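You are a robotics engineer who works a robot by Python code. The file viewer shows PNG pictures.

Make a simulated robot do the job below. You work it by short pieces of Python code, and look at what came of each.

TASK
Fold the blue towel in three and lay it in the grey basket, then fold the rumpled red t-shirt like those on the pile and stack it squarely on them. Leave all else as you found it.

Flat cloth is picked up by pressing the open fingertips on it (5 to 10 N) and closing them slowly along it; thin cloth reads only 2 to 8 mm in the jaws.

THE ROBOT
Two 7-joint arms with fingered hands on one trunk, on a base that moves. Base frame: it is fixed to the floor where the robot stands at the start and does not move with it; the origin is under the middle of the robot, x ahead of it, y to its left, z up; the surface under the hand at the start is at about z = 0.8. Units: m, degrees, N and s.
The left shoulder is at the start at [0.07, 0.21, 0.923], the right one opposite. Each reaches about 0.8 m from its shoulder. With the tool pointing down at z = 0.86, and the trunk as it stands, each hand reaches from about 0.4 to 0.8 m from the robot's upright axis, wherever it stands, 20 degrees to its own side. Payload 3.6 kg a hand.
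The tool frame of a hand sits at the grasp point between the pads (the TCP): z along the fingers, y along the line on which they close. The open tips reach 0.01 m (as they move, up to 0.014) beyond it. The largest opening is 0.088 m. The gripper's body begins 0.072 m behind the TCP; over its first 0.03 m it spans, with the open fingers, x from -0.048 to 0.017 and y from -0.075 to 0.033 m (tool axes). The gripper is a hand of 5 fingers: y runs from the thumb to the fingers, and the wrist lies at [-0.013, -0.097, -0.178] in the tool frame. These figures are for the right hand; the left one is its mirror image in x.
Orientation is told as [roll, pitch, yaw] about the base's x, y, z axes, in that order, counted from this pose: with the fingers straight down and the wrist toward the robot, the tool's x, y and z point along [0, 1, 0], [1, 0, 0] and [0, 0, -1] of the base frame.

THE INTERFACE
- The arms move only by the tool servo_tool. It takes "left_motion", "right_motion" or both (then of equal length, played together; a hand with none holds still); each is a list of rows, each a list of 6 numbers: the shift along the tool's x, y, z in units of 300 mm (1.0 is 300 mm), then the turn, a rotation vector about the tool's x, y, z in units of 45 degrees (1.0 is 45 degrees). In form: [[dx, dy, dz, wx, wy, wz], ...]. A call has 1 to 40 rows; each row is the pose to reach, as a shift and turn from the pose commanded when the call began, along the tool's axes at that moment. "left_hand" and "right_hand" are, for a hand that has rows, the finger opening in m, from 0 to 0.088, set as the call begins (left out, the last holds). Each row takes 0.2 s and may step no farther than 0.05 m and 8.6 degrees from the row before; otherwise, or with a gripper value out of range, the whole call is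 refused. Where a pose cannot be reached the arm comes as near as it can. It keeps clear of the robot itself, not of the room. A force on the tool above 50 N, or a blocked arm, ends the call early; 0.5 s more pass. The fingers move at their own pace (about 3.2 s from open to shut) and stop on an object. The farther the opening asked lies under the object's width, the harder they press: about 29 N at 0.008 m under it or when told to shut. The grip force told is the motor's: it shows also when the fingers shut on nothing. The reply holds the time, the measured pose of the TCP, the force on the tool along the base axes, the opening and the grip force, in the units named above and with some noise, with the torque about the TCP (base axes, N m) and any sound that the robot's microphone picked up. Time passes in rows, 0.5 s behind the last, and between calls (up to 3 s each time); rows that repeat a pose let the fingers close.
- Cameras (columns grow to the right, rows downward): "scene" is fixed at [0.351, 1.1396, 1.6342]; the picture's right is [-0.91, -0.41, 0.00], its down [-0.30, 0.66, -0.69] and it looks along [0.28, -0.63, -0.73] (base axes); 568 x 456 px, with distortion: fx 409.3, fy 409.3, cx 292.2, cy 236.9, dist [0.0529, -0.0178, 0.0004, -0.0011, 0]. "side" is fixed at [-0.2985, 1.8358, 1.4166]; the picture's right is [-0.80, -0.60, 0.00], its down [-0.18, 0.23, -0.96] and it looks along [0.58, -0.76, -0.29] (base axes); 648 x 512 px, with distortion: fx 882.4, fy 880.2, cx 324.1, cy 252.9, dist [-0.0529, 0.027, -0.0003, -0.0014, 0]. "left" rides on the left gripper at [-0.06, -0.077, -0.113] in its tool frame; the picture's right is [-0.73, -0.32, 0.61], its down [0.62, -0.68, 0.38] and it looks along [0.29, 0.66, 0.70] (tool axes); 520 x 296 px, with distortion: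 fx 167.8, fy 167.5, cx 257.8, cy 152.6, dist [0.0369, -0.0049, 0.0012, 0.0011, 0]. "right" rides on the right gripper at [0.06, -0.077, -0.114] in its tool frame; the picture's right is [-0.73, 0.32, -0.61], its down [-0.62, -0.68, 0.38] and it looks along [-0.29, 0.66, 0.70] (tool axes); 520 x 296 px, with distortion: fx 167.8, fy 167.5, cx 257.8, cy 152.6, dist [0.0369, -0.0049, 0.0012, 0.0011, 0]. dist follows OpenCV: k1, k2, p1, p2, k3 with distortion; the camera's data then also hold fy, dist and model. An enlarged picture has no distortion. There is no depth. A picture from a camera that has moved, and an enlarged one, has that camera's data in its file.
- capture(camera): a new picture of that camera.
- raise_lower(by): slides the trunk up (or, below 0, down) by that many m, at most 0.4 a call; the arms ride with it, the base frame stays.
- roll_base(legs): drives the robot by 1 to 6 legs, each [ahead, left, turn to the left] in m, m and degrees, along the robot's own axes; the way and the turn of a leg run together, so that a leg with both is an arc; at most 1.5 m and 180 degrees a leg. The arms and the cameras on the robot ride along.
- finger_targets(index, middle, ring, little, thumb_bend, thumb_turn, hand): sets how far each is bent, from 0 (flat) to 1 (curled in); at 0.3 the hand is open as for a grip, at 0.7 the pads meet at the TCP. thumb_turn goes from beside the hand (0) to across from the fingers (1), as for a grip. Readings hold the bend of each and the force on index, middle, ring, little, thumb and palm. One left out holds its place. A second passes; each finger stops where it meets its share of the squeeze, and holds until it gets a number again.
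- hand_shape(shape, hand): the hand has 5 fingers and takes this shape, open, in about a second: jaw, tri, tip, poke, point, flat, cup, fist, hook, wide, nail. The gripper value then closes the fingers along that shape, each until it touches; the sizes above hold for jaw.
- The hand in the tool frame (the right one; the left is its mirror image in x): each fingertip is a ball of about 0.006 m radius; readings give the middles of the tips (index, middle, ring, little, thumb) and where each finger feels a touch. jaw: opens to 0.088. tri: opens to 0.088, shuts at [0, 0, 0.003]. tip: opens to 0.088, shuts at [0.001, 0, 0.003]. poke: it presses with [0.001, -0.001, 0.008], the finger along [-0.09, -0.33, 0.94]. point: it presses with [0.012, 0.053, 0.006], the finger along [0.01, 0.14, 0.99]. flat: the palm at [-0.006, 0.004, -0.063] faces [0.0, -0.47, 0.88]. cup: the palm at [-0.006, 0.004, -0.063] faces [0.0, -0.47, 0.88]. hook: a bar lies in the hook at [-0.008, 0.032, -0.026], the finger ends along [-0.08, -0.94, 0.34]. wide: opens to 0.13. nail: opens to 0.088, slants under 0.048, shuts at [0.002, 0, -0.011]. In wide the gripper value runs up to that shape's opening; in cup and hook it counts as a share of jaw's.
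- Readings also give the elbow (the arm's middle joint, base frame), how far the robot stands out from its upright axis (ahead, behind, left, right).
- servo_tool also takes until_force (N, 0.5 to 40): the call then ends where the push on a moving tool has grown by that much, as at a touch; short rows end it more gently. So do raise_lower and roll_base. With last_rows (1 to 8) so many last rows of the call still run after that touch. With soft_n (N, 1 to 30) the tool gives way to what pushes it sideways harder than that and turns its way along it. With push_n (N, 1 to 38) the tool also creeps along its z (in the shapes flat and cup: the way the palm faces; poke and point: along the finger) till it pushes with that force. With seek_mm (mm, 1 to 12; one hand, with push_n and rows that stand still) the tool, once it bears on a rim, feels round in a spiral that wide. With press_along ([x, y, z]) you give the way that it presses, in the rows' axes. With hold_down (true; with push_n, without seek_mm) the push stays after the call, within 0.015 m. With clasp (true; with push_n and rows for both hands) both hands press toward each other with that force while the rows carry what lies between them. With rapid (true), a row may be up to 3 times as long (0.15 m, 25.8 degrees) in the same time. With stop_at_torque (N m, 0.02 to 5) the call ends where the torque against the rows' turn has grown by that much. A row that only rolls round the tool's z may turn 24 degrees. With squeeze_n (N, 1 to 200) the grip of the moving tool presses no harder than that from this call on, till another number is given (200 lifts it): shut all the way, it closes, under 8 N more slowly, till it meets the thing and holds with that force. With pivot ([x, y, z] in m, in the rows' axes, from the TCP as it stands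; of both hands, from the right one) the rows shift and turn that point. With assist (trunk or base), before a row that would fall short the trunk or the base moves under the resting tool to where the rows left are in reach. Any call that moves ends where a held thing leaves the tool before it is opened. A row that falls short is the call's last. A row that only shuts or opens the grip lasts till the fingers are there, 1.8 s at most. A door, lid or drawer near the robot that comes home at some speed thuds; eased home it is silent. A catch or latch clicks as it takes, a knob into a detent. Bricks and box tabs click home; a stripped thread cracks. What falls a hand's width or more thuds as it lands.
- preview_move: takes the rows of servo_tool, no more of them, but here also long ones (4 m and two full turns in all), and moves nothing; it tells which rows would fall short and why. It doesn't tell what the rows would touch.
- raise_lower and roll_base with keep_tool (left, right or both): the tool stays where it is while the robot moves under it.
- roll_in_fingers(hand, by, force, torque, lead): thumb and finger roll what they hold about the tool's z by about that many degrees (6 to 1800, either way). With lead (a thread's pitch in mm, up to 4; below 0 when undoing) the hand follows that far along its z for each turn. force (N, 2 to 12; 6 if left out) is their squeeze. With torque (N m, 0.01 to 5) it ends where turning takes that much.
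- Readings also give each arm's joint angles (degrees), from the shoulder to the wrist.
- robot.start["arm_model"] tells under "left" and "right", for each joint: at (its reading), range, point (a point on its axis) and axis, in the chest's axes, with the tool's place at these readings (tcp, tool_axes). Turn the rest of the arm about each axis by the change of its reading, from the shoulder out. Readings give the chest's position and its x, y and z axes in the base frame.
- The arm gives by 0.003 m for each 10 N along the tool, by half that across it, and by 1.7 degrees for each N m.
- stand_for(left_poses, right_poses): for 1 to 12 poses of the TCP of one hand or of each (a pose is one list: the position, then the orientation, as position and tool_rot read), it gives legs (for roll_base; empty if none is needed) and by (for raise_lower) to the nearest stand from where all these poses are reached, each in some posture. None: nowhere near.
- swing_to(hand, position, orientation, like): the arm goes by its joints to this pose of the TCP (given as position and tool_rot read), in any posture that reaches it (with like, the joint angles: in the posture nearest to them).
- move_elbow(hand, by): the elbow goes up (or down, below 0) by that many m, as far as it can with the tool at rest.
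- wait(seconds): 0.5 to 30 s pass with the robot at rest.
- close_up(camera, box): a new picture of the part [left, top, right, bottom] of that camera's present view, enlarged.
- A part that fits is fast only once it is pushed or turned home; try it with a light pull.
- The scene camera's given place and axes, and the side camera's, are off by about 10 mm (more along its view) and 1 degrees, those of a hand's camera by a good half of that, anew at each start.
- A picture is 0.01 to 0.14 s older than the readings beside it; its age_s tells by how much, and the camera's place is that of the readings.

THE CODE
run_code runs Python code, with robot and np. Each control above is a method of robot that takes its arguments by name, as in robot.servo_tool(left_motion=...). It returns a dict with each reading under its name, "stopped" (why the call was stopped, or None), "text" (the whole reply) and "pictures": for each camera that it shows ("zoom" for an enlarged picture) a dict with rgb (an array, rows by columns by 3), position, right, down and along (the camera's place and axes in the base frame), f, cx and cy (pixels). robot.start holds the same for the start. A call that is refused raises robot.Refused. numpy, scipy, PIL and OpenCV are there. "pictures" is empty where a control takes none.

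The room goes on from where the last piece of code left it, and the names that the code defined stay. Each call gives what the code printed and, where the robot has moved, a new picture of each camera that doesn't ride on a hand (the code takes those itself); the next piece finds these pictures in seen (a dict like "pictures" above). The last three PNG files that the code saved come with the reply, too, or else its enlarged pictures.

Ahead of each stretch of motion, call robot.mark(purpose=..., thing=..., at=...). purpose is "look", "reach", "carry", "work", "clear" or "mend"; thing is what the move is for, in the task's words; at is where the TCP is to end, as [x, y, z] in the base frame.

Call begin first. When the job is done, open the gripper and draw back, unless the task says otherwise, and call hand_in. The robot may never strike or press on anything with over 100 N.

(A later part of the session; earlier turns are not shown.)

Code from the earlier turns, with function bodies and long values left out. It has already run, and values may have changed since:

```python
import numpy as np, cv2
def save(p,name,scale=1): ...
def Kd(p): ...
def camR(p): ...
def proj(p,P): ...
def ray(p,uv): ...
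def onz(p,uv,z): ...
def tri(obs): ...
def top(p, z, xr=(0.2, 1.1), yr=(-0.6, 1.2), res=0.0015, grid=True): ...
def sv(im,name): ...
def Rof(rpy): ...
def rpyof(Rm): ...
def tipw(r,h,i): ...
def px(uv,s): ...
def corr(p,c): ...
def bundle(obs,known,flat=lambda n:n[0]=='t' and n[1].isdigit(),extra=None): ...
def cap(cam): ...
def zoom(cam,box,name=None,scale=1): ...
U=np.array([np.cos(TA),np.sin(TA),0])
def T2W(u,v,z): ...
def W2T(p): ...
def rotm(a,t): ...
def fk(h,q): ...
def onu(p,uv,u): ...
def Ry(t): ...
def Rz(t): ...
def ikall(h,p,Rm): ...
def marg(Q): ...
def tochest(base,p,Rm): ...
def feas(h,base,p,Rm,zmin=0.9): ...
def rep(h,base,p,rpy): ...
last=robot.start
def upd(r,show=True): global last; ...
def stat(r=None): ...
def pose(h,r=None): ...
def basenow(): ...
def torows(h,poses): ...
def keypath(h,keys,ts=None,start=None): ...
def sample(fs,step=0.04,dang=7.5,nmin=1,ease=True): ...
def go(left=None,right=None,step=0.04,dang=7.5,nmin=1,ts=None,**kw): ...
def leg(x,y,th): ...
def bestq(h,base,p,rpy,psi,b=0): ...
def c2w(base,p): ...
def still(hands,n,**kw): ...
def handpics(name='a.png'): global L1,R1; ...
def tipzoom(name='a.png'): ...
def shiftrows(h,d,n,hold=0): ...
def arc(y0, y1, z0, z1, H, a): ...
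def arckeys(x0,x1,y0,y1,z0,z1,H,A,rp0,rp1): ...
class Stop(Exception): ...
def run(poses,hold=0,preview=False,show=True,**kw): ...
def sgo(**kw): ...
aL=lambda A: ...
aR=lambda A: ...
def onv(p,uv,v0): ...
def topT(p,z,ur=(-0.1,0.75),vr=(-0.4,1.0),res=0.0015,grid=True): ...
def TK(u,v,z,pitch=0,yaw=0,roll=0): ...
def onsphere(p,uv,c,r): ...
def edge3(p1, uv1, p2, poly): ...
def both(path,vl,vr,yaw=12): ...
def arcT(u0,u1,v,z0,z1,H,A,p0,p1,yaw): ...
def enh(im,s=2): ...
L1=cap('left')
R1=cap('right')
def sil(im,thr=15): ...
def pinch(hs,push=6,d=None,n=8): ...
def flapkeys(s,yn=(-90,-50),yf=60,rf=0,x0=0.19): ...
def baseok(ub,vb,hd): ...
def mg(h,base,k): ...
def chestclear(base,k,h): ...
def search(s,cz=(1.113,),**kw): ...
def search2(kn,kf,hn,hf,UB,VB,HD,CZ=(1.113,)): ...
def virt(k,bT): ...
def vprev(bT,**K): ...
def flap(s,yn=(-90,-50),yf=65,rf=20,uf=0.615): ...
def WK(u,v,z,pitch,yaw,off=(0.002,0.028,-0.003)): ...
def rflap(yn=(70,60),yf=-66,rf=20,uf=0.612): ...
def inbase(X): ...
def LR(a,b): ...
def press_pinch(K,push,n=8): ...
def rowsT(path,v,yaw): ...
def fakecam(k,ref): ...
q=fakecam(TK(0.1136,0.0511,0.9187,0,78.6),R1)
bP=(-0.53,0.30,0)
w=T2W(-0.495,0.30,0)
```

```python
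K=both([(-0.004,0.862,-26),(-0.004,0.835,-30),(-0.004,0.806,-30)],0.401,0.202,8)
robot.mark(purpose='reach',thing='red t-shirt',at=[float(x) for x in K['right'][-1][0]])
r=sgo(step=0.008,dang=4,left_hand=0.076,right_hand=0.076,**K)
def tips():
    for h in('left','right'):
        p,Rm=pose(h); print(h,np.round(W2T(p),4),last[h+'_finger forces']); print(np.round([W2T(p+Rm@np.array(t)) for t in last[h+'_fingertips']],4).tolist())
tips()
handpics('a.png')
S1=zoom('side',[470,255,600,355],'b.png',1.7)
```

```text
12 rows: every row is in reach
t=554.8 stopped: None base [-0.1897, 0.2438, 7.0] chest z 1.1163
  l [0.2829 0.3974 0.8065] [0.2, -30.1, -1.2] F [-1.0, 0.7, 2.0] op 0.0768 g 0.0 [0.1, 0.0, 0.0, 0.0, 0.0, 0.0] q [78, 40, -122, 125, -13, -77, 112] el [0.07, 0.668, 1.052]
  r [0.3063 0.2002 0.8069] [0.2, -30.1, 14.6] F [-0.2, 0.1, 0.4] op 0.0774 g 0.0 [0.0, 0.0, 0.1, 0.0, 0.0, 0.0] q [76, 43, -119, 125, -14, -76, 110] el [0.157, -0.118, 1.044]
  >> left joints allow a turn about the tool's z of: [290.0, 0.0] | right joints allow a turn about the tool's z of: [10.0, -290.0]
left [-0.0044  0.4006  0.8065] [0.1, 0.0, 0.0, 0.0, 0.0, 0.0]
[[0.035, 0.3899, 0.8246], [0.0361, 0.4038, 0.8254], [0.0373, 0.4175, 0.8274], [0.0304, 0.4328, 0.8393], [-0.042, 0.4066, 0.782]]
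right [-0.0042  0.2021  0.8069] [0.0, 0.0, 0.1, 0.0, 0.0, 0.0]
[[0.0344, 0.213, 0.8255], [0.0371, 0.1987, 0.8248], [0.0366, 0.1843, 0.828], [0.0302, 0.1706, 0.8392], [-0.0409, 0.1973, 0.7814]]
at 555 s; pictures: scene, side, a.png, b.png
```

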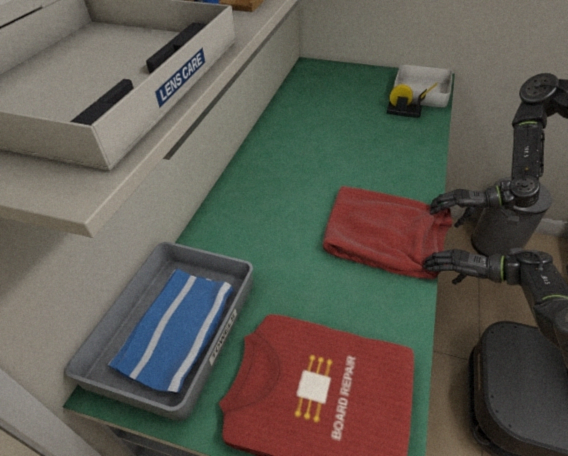

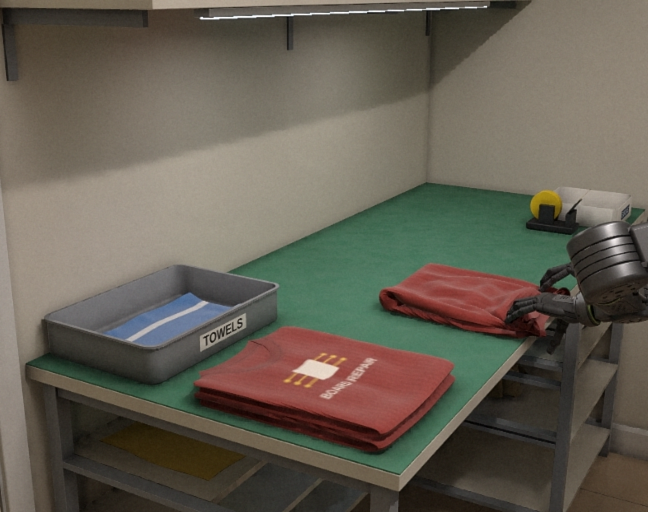

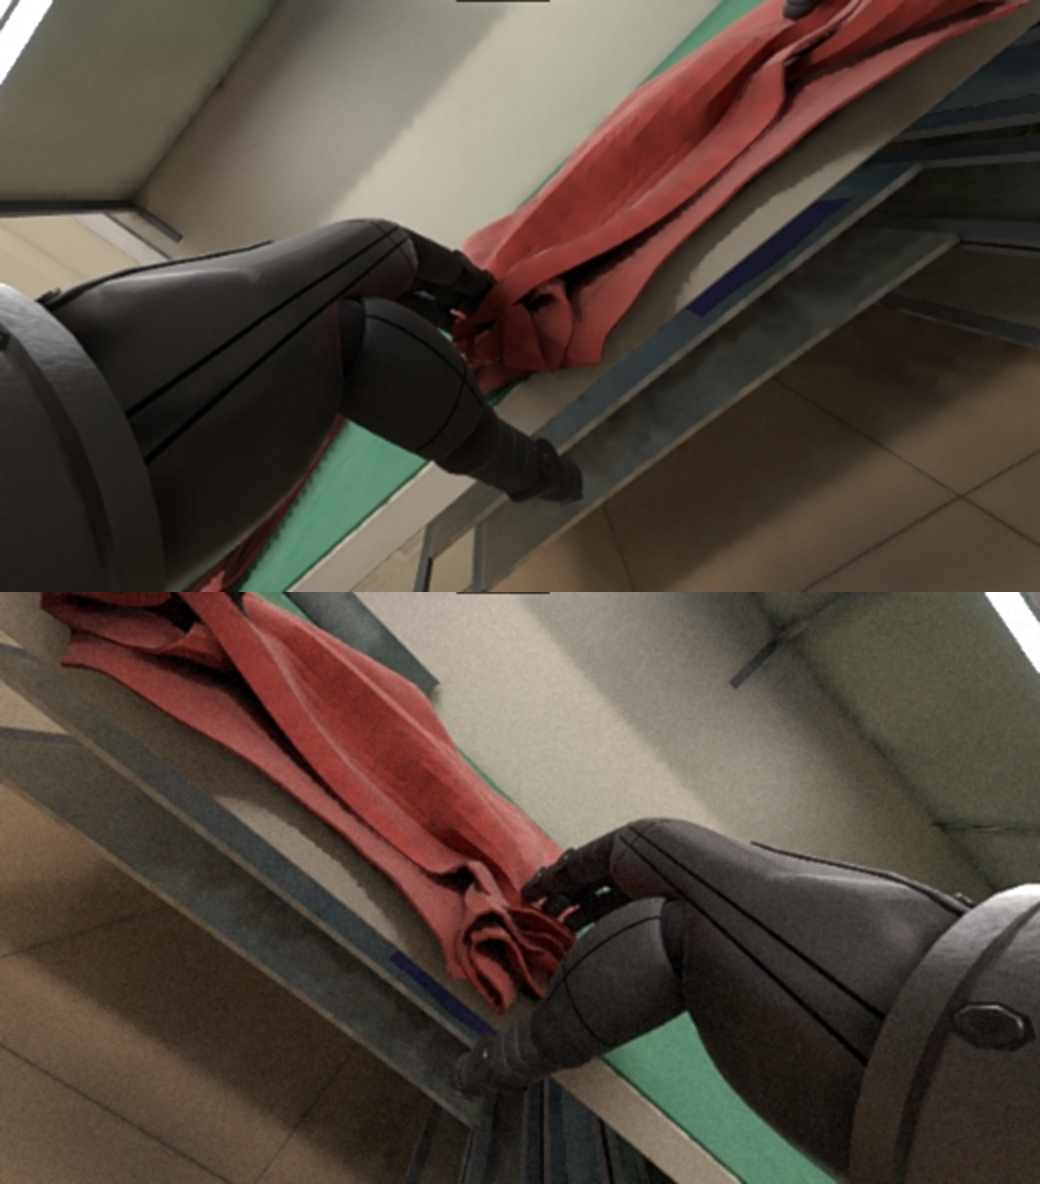

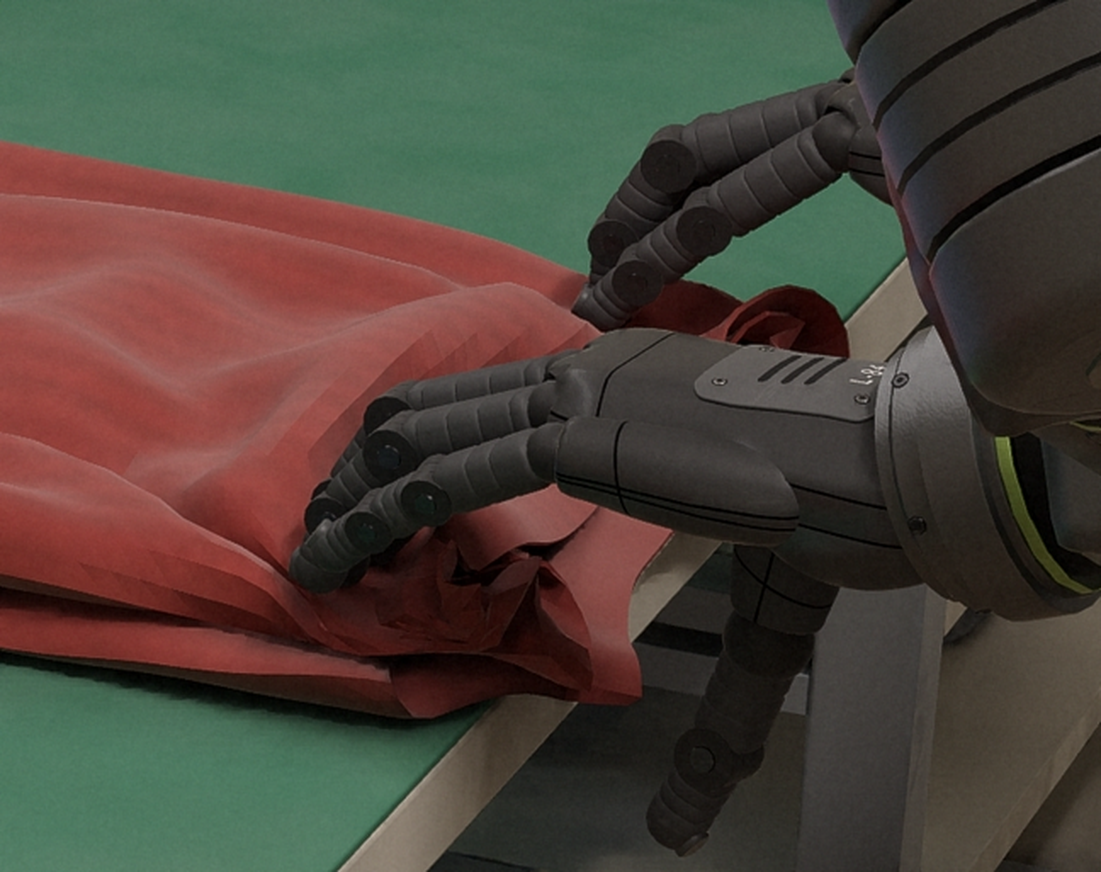

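```python
robot.mark(purpose='work',thing='red t-shirt',at=[float(x) for x in TK(-0.02,0.202,0.80)[0]])
DOWN=[0,-0.5,0.866]
d=-0.016*np.array([U[0],U[1],0])
ps={}
for h in('left','right'):
    p,Rm=pose(h); ps[h]=[(p+[0,0,-0.001],Rm)]*4+[(p+[0,0,-0.001]+d*(i+1)/5,Rm) for i in range(5)]
r=run(ps,push_n=5,press_along=DOWN)
tips()
tipzoom('a.png')
S1=zoom('side',[470,255,600,355],'b.png',1.7)
z1=zoom('scene',[300,150,480,300],'c.png',1.8)
```

```text
t=557.2 stopped: None base [-0.1897, 0.2438, 7.0] chest z 1.1163
  l [0.2672 0.3964 0.8015] [0.1, -30.2, -1.2] F [-1.1, 0.0, 1.9] op 0.0762 g 0.2 [0.0, 0.1, 0.1, 0.1, 0.1, 0.0] q [77, 41, -122, 126, -15, -79, 112] el [0.066, 0.67, 1.044]
  r [0.2902 0.1984 0.7991] [0.2, -30.1, 14.6] F [1.1, 0.8, 1.5] op 0.0759 g 0.1 [0.0, 0.0, 0.0, 0.0, 0.0, 0.0] q [74, 43, -119, 127, -16, -78, 110] el [0.153, -0.12, 1.034]
  >> left joints allow a turn about the tool's z of: [280.0, 0.0] | right joints allow a turn about the tool's z of: [0.0, -280.0]
left [-0.0201  0.4015  0.8015] [0.0, 0.1, 0.1, 0.1, 0.1, 0.0]
[[0.0186, 0.3911, 0.8216], [0.0204, 0.4047, 0.8204], [0.0216, 0.4183, 0.8224], [0.0146, 0.4337, 0.8343], [-0.0576, 0.4074, 0.7769]]
right [-0.0204  0.2022  0.7991] [0.0, 0.0, 0.0, 0.0, 0.0, 0.0]
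[[0.0165, 0.2118, 0.8178], [0.02, 0.1983, 0.8192], [0.021, 0.1846, 0.8218], [0.015, 0.1716, 0.8321], [-0.0571, 0.1974, 0.7736]]
at 557 s; pictures: scene, side, a.png, b.png, c.png
```

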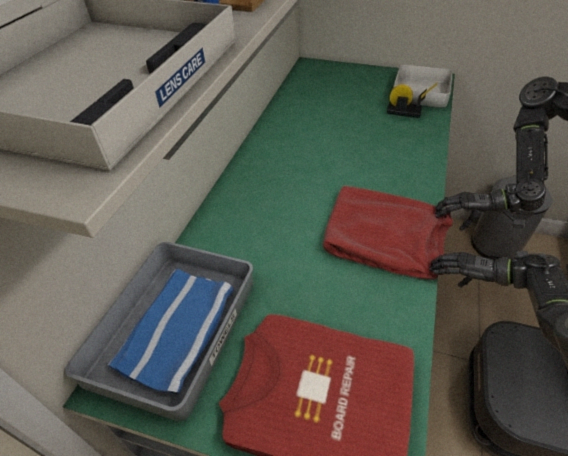

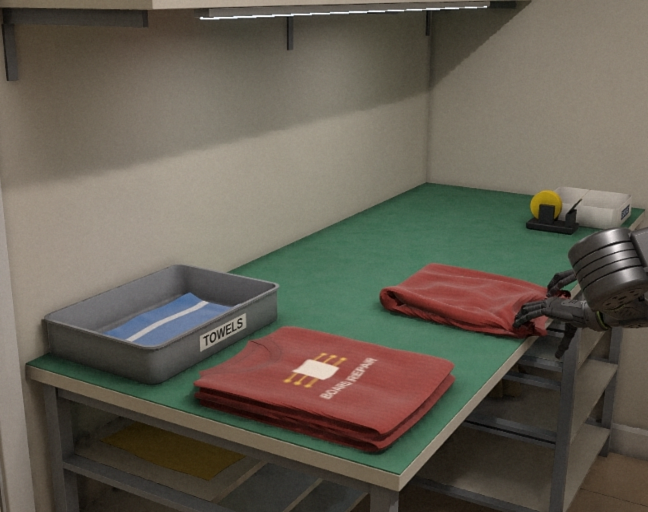

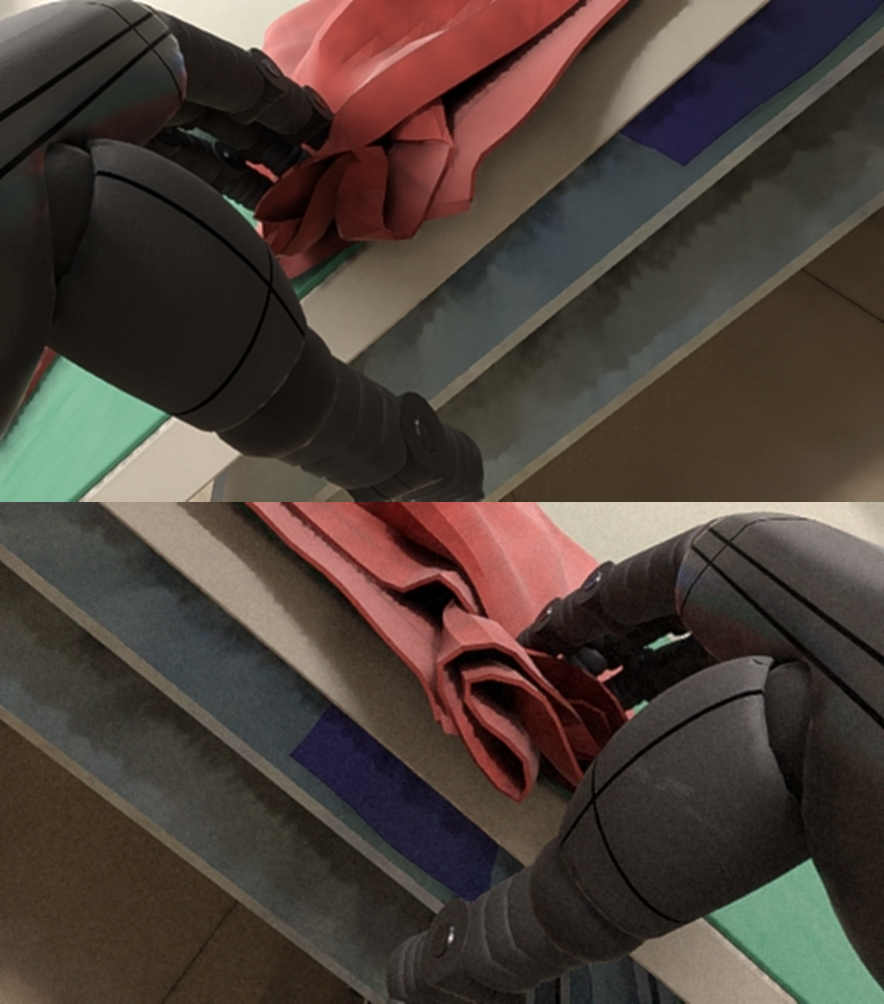

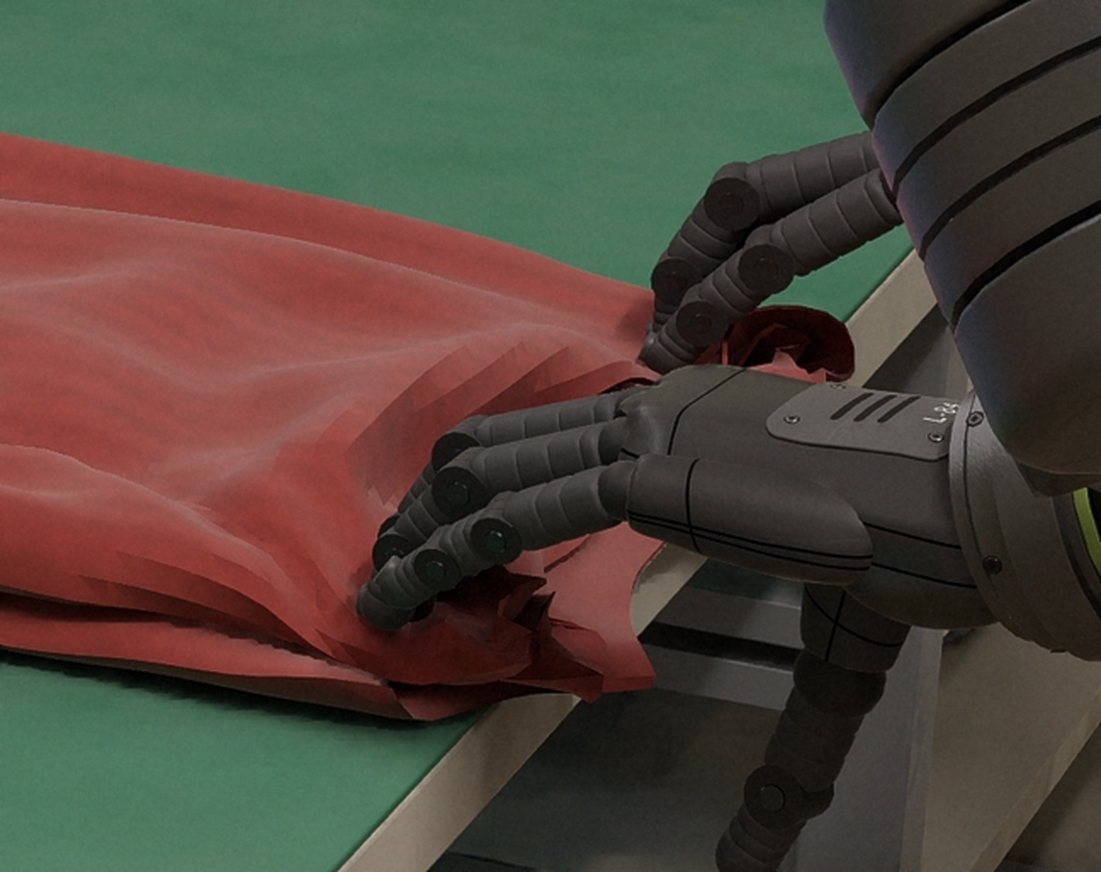

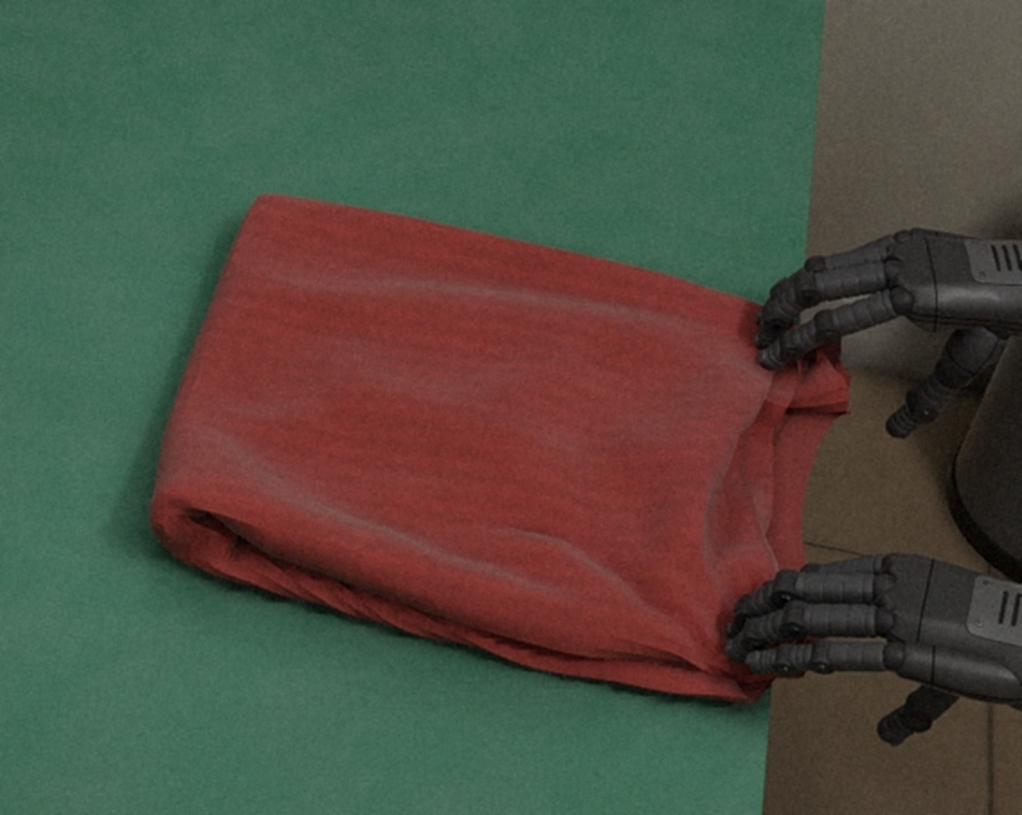

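```python
robot.mark(purpose='work',thing='red t-shirt',at=[float(x) for x in TK(-0.01,0.202,0.797)[0]])
Uw=np.array([U[0],U[1],0])
ps={}
for h in('left','right'):
    p,Rm=pose(h); ps[h]=[(p+Uw*0.024*(i+1)/5+[0,0,0.001],Rm) for i in range(5)]+[(p+Uw*0.024+[0,0,-0.002],Rm),(p+Uw*0.024+[0,0,-0.004],Rm)]
r=run(ps); tips()
S0=zoom('side',[470,255,600,355],'c.png',1.7)
ps={}
for h in('left','right'):
    p,Rm=pose(h); ps[h]=[(p,Rm)]*7+[(p-Uw*0.012*(i+1)/4,Rm) for i in range(4)]
r=run(ps,push_n=9,press_along=DOWN)
tips()
tipzoom('a.png')
S1=zoom('side',[470,255,600,355],'b.png',1.7)
```

```text
t=559.2 stopped: None base [-0.1897, 0.2438, 7.0] chest z 1.1162
  l [0.2907 0.3984 0.7982] [0.1, -30.3, -1.2] F [-2.3, 0.6, 3.1] op 0.0762 g 0.2 [0.0, 0.0, 0.0, 0.1, 0.0, 0.1] q [74, 41, -117, 122, -14, -75, 110] el [0.063, 0.67, 1.035]
  r [0.3141 0.2013 0.7961] [0.3, -30.3, 14.6] F [-1.8, -0.5, 3.0] op 0.0768 g 0.0 [0.1, 0.0, 0.0, 0.1, 0.0, 0.1] q [71, 43, -114, 122, -16, -74, 108] el [0.15, -0.12, 1.026]
  >> left joints allow a turn about the tool's z of: [290.0, -10.0] | right joints allow a turn about the tool's z of: [10.0, -290.0]
left [0.0035 0.4007 0.7982] [0.0, 0.0, 0.0, 0.1, 0.0, 0.1]
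[[0.0428, 0.3903, 0.8184], [0.044, 0.4045, 0.8178], [0.0451, 0.4176, 0.8192], [0.0382, 0.4329, 0.831], [-0.034, 0.4066, 0.7736]]
right [0.0037 0.2022 0.7961] [0.1, 0.0, 0.0, 0.1, 0.0, 0.1]
[[0.0422, 0.2123, 0.8156], [0.044, 0.1984, 0.8164], [0.045, 0.1842, 0.8178], [0.039, 0.1716, 0.8291], [-0.033, 0.1975, 0.7704]]
t=562.7 stopped: None base [-0.1896, 0.2438, 7.0] chest z 1.1162
  l [0.28   0.3978 0.7923] [0.1, -30.6, -1.1] F [0.5, 1.0, 6.0] op 0.0759 g 0.0 [0.0, 0.0, 0.0, 0.1, 0.1, 0.1] q [72, 42, -118, 123, -16, -76, 110] el [0.059, 0.671, 1.028]
  r [0.3036 0.2004 0.7924] [0.3, -30.9, 14.5] F [4.5, 1.1, 9.3] op 0.0756 g 0.0 [0.0, 0.1, 0.0, 0.1, 0.0, 0.0] q [69, 44, -115, 123, -18, -76, 108] el [0.147, -0.122, 1.02]
  >> left joints allow a turn about the tool's z of: [290.0, -10.0] | right joints allow a turn about the tool's z of: [10.0, -280.0]
left [-0.0072  0.4014  0.7923] [0.0, 0.0, 0.0, 0.1, 0.1, 0.1]
[[0.0314, 0.3912, 0.8123], [0.0332, 0.4052, 0.8121], [0.0343, 0.4183, 0.8135], [0.0272, 0.4337, 0.8253], [-0.0446, 0.4072, 0.7675]]
right [-0.0068  0.2026  0.7924] [0.0, 0.1, 0.0, 0.1, 0.0, 0.0]
[[0.0325, 0.2127, 0.8131], [0.0341, 0.1989, 0.8125], [0.0348, 0.185, 0.8154], [0.0281, 0.1719, 0.8258], [-0.0432, 0.1979, 0.7663]]
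at 563 s; pictures: scene, side, c.png, a.png, b.png
```

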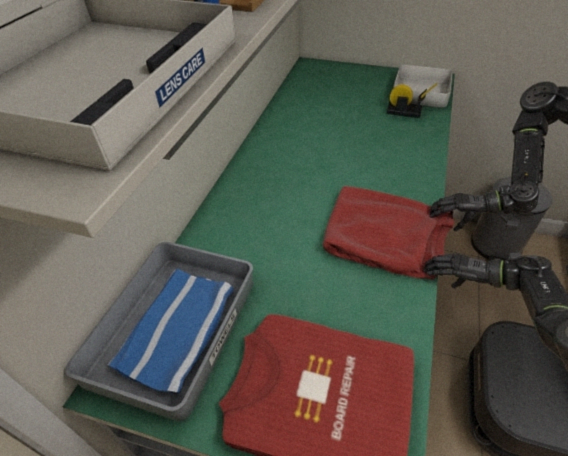

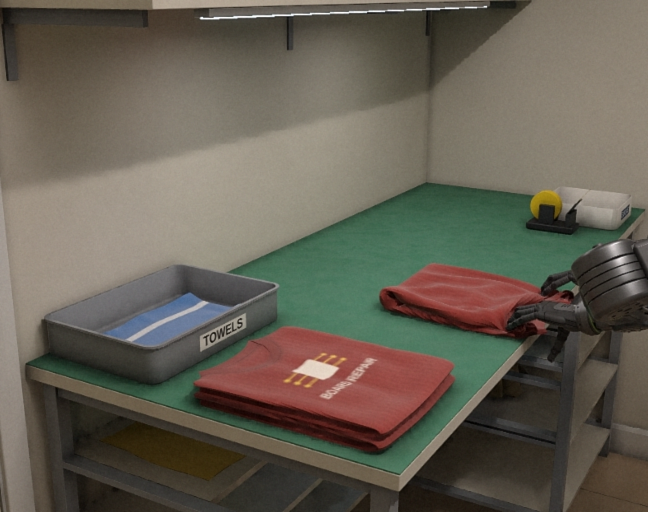

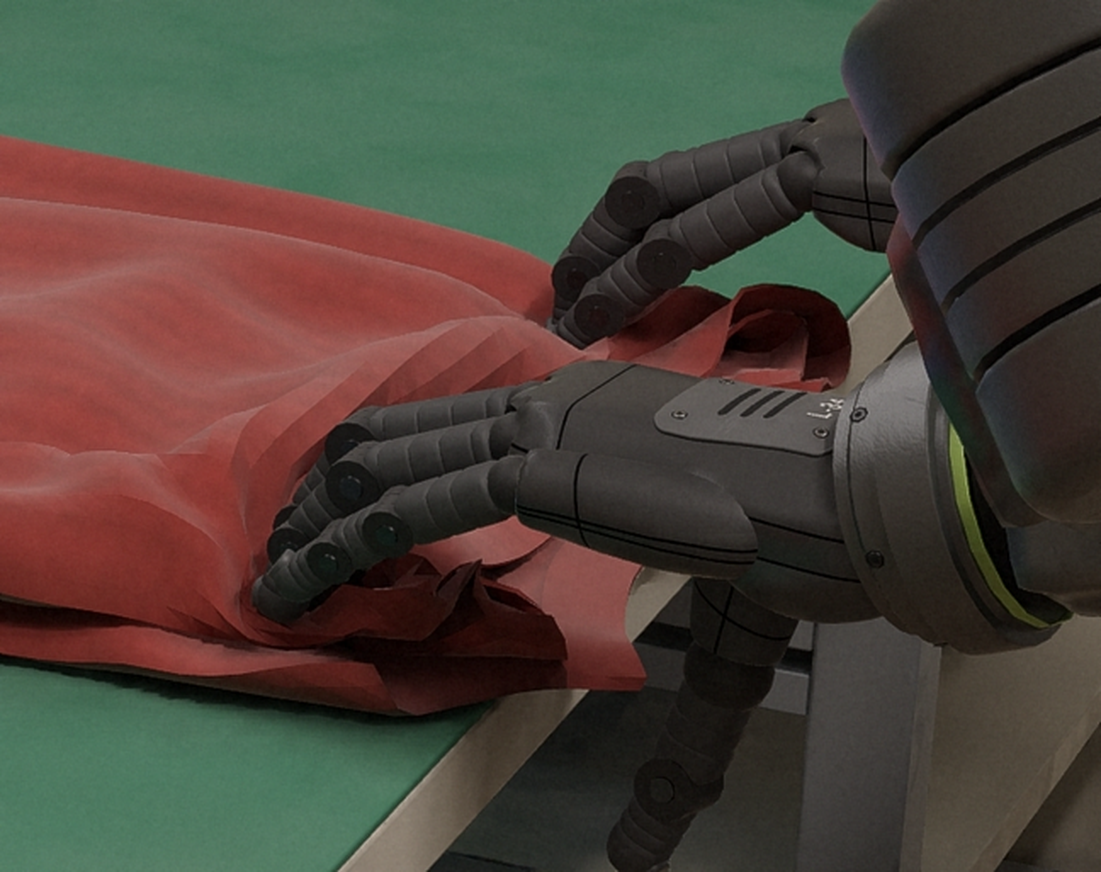

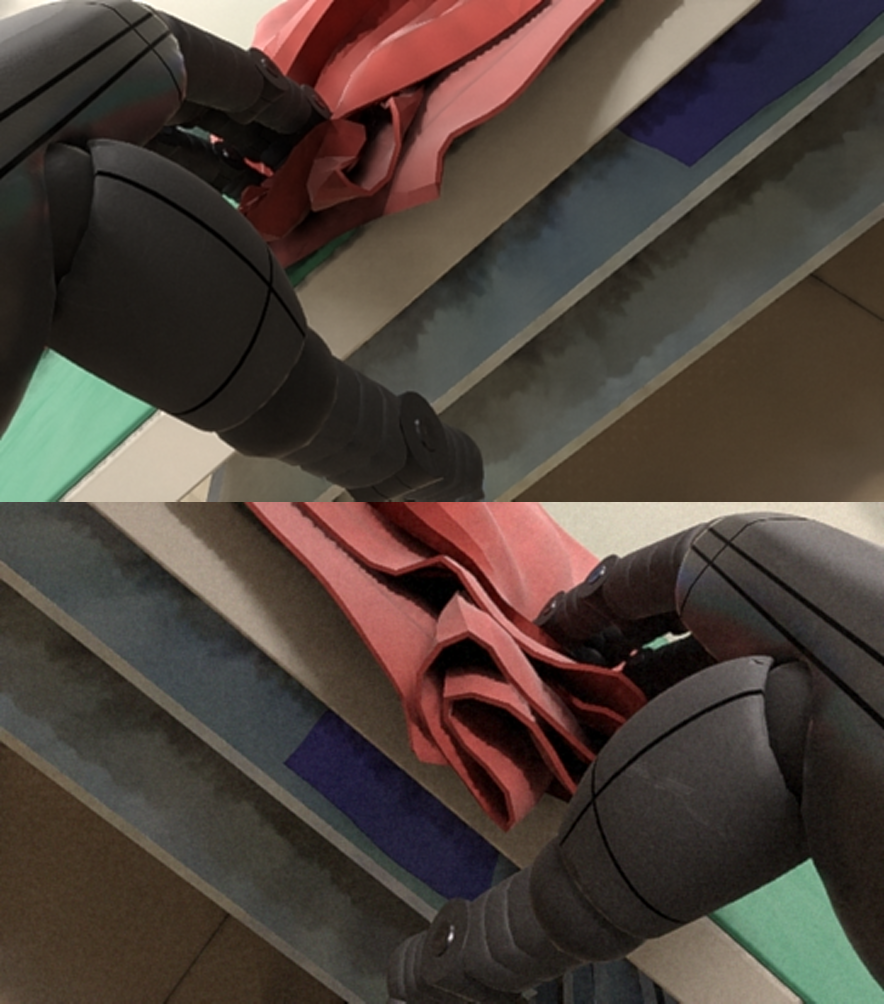

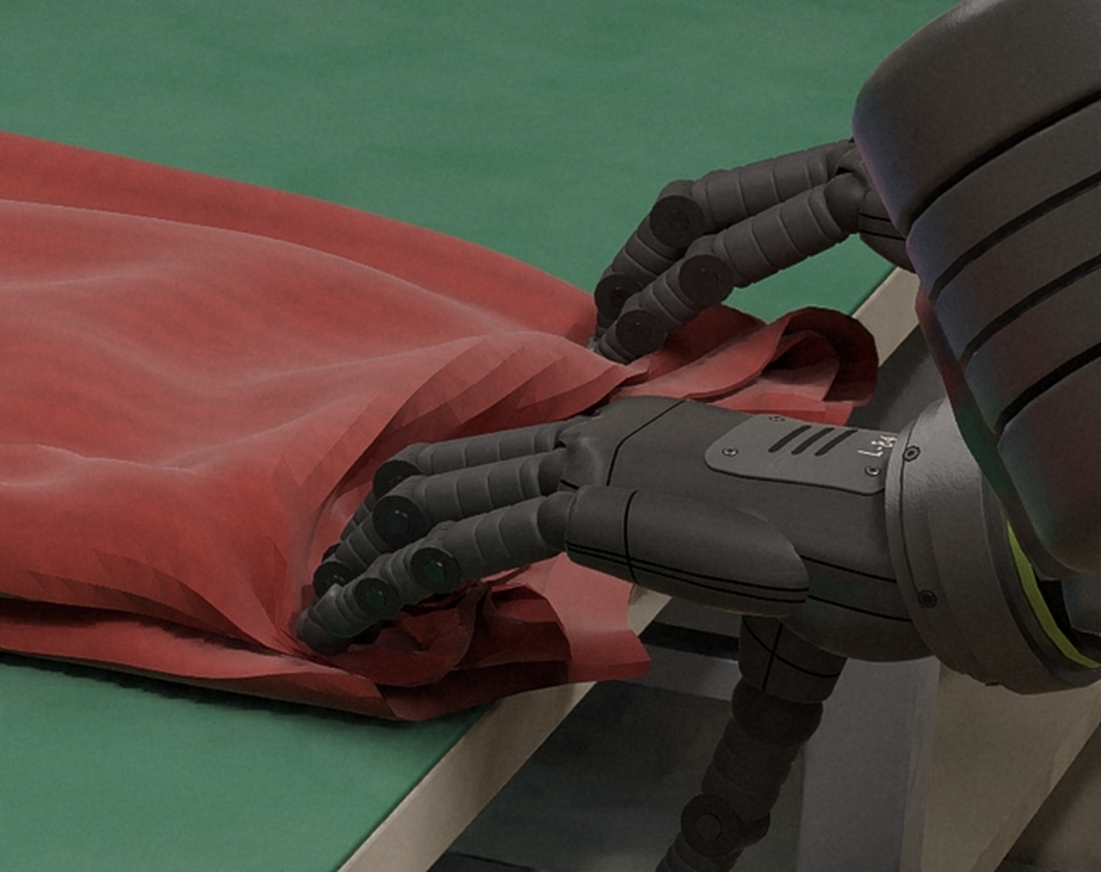

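```python
def FK(h,u,v,z,pitch,op):
    # pose from the place of the index/middle fingertips
    yaw=-8 if h=='left' else 8
    k=TK(u,v,z,pitch,yaw); Rm=Rof(k[1]); off=np.array([0.002 if h=='left' else -0.002,op/2+0.006,0.003])
    return (k[0]-Rm@off,Rm)
robot.mark(purpose='reach',thing='red t-shirt',at=[float(x) for x in FK('right',0.046,0.21,0.822,-27,0.054)[0]])
psR=[FK('right',0.0335+0.0135*(i+1)/4,0.206,0.8135,-30.5,0.076) for i in range(4)]+[FK('right',0.047,0.207,0.819,-30,0.076),FK('right',0.047,0.208,0.823,-30,0.076)]
psL=[FK('left',0.0325+0.004*(i+1)/2,0.398,0.813,-30.5,0.076) for i in range(2)]+[FK('left',0.037,0.398,0.819,-30,0.076),FK('left',0.038,0.396,0.826,-30,0.076),FK('left',0.041,0.392,0.828,-30,0.076),FK('left',0.044,0.389,0.828,-30,0.076)]
r=run({'left':psL,'right':psR},show=False)
ops=np.linspace(0.076,0.053,6)[1:]
psR=[FK('right',0.046,0.209,0.823,-29,o) for o in ops]
psL=[FK('left',0.045,0.387,z,-29,o) for o,z in zip(ops,(0.828,0.828,0.827,0.825,0.823))]
r=run({'left':psL,'right':psR},left_hand=0.053,right_hand=0.053)
tips()
tipzoom('a.png')
S1=zoom('side',[470,255,600,355],'b.png',1.7)
```

```text
t=567.0 stopped: None base [-0.1898, 0.2438, 7.0] chest z 1.1161
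  l [0.3037 0.3886 0.8098] [-0.1, -29.4, -1.5] F [-1.4, 0.8, 1.4] op 0.0522 g 0.0 [0.0, 0.0, 0.0, 0.0, 0.0, 0.0] q [75, 40, -114, 121, -10, -73, 107] el [0.068, 0.665, 1.0391]
  r [0.3242 0.2076 0.8094] [0.2, -28.5, 14.3] F [-4.8, -1.1, -0.1] op 0.0315 g 3.9 [0.0, 0.1, 0.1, 0.0, 5.1, 0.1] q [72, 43, -111, 122, -10, -73, 104] el [0.154, -0.118, 1.033]
  >> right_touch: [-, -, -, -, [0.0001, -0.0182, 0.0048]] | left joints allow a turn about the tool's z of: [300.0, -10.0] | right joints allow a turn about the tool's z of: [10.0, -300.0]
left [0.0152 0.3895 0.8098] [0.0, 0.0, 0.0, 0.0, 0.0, 0.0]
[[0.0431, 0.3804, 0.8232], [0.0456, 0.3942, 0.8229], [0.0486, 0.4082, 0.8252], [0.0443, 0.4209, 0.8352], [-0.0122, 0.3931, 0.791]]
right [0.0145 0.2073 0.8094] [0.0, 0.1, 0.1, 0.0, 5.1, 0.1]
[[0.0331, 0.2149, 0.8161], [0.0354, 0.2015, 0.8168], [0.0359, 0.1867, 0.8194], [0.0332, 0.1742, 0.8286], [-0.0041, 0.2073, 0.7974]]
at 567 s; pictures: scene, side, a.png, b.png
```

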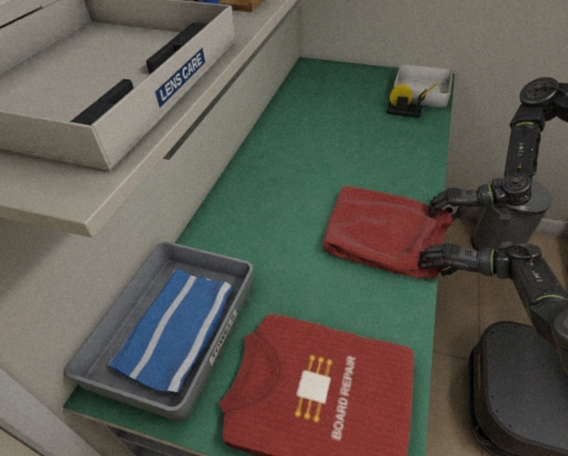

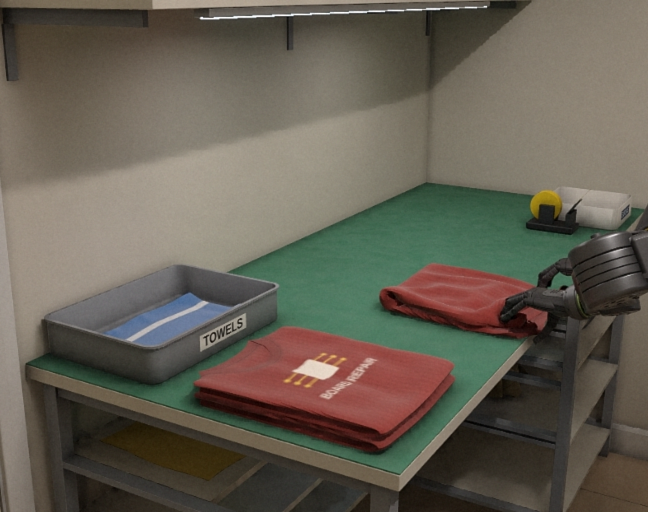

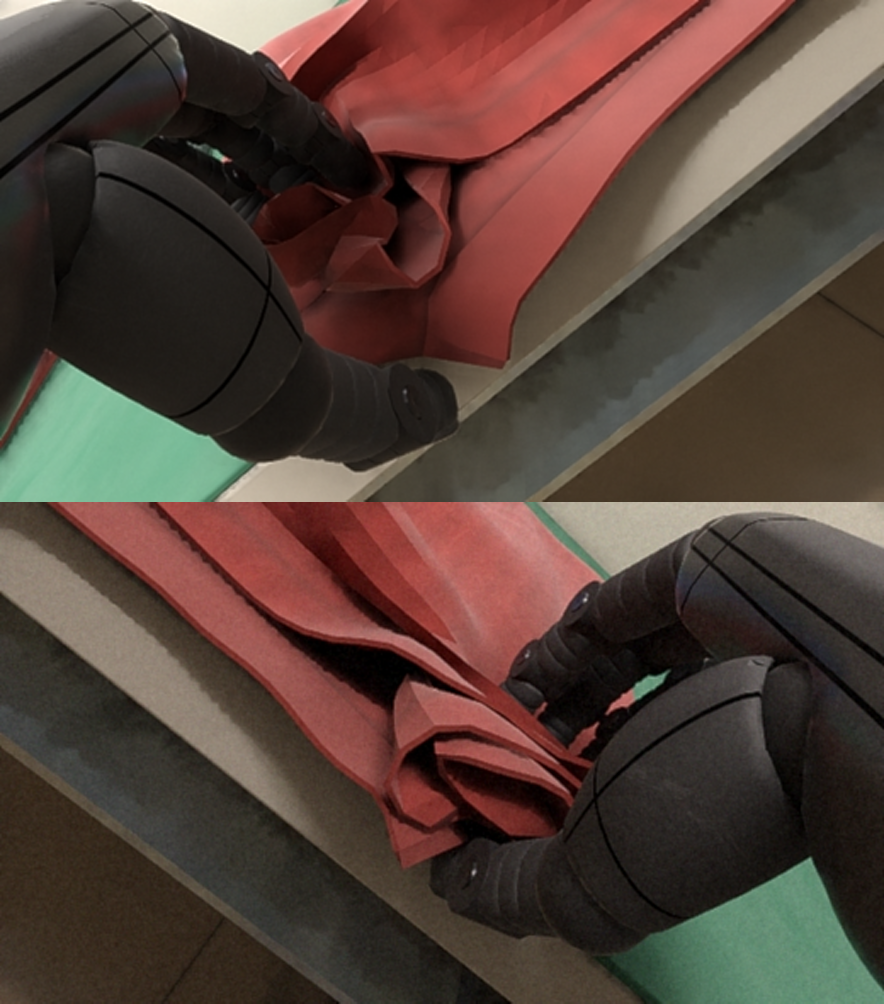

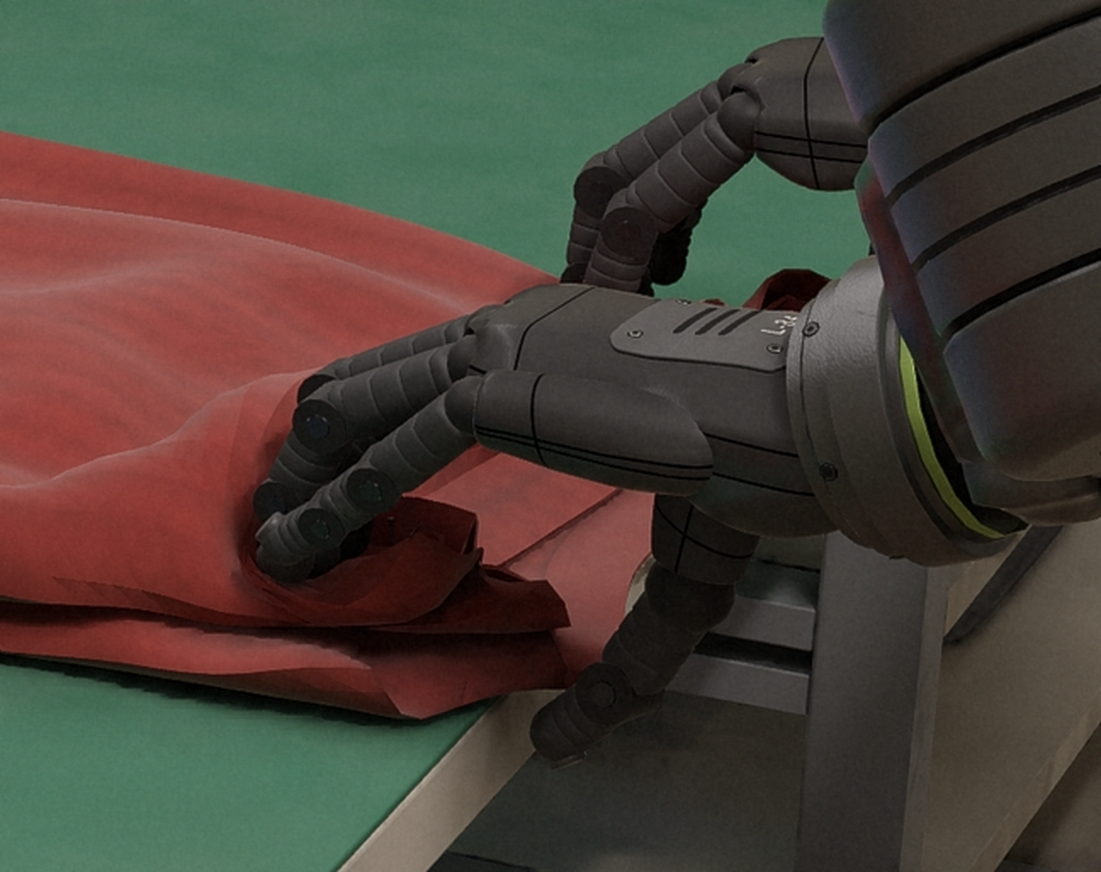

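```python
def THK(h,u,v,z,pitch):
    yaw=-8 if h=='left' else 8
    k=TK(u,v,z,pitch,yaw); Rm=Rof(k[1]); return (k[0]-Rm@np.array(last[h+'_fingertips'][4]),Rm)
psL=[THK('left',u,0.392,z,p) for u,z,p in[(-0.010,0.7935,-25),(-0.0085,0.797,-20.5),(-0.0075,0.8005,-17),(-0.007,0.8045,-13.5),(-0.0055,0.8085,-10)]]
psR=[THK('right',u,0.208,z,p) for u,z,p in[(-0.006,0.799,-25),(-0.0065,0.801,-21.5),(-0.006,0.8035,-18),(-0.0055,0.806,-14.5),(-0.0045,0.8085,-11)]]
robot.mark(purpose='reach',thing='red t-shirt',at=[float(x) for x in psR[-1][0]])
r=run({'left':psL,'right':psR})
tips()
tipzoom('a.png')
S1=zoom('side',[470,255,600,355],'b.png',1.7)
```

```text
t=568.9 stopped: None base [-0.1897, 0.2438, 7.0] chest z 1.115
  l [0.3152 0.3887 0.8172] [0.1, -9.9, -1.0] F [-1.8, 0.7, 0.7] op 0.0528 g 0.0 [0.0, 0.1, 0.1, 0.0, 0.1, 0.1] q [85, 38, -111, 116, 24, -65, 94] el [0.087, 0.657, 1.081]
  r [0.3284 0.2089 0.8155] [-0.1, -11.4, 14.8] F [-0.8, 0.0, 1.9] op 0.0264 g 0.4 [0.0, 0.1, 0.0, 0.0, 0.1, 0.1] q [82, 42, -109, 119, 20, -66, 93] el [0.168, -0.109, 1.071]
  >> left joints allow a turn about the tool's z of: [60.0, -110.0] | right joints allow a turn about the tool's z of: [90.0, -60.0]
left [0.0267 0.3882 0.8172] [0.0, 0.1, 0.1, 0.0, 0.1, 0.1]
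[[0.0574, 0.379, 0.8202], [0.0605, 0.3921, 0.8202], [0.0632, 0.4068, 0.8217], [0.0622, 0.4196, 0.8331], [-0.0055, 0.3923, 0.8087]]
right [0.0188 0.2081 0.8155] [0.0, 0.1, 0.0, 0.0, 0.1, 0.1]
[[0.0368, 0.2152, 0.8162], [0.0382, 0.2015, 0.817], [0.0359, 0.1879, 0.8181], [0.0365, 0.1745, 0.8281], [-0.0014, 0.2053, 0.8085]]
at 569 s; pictures: scene, side, a.png, b.png
```

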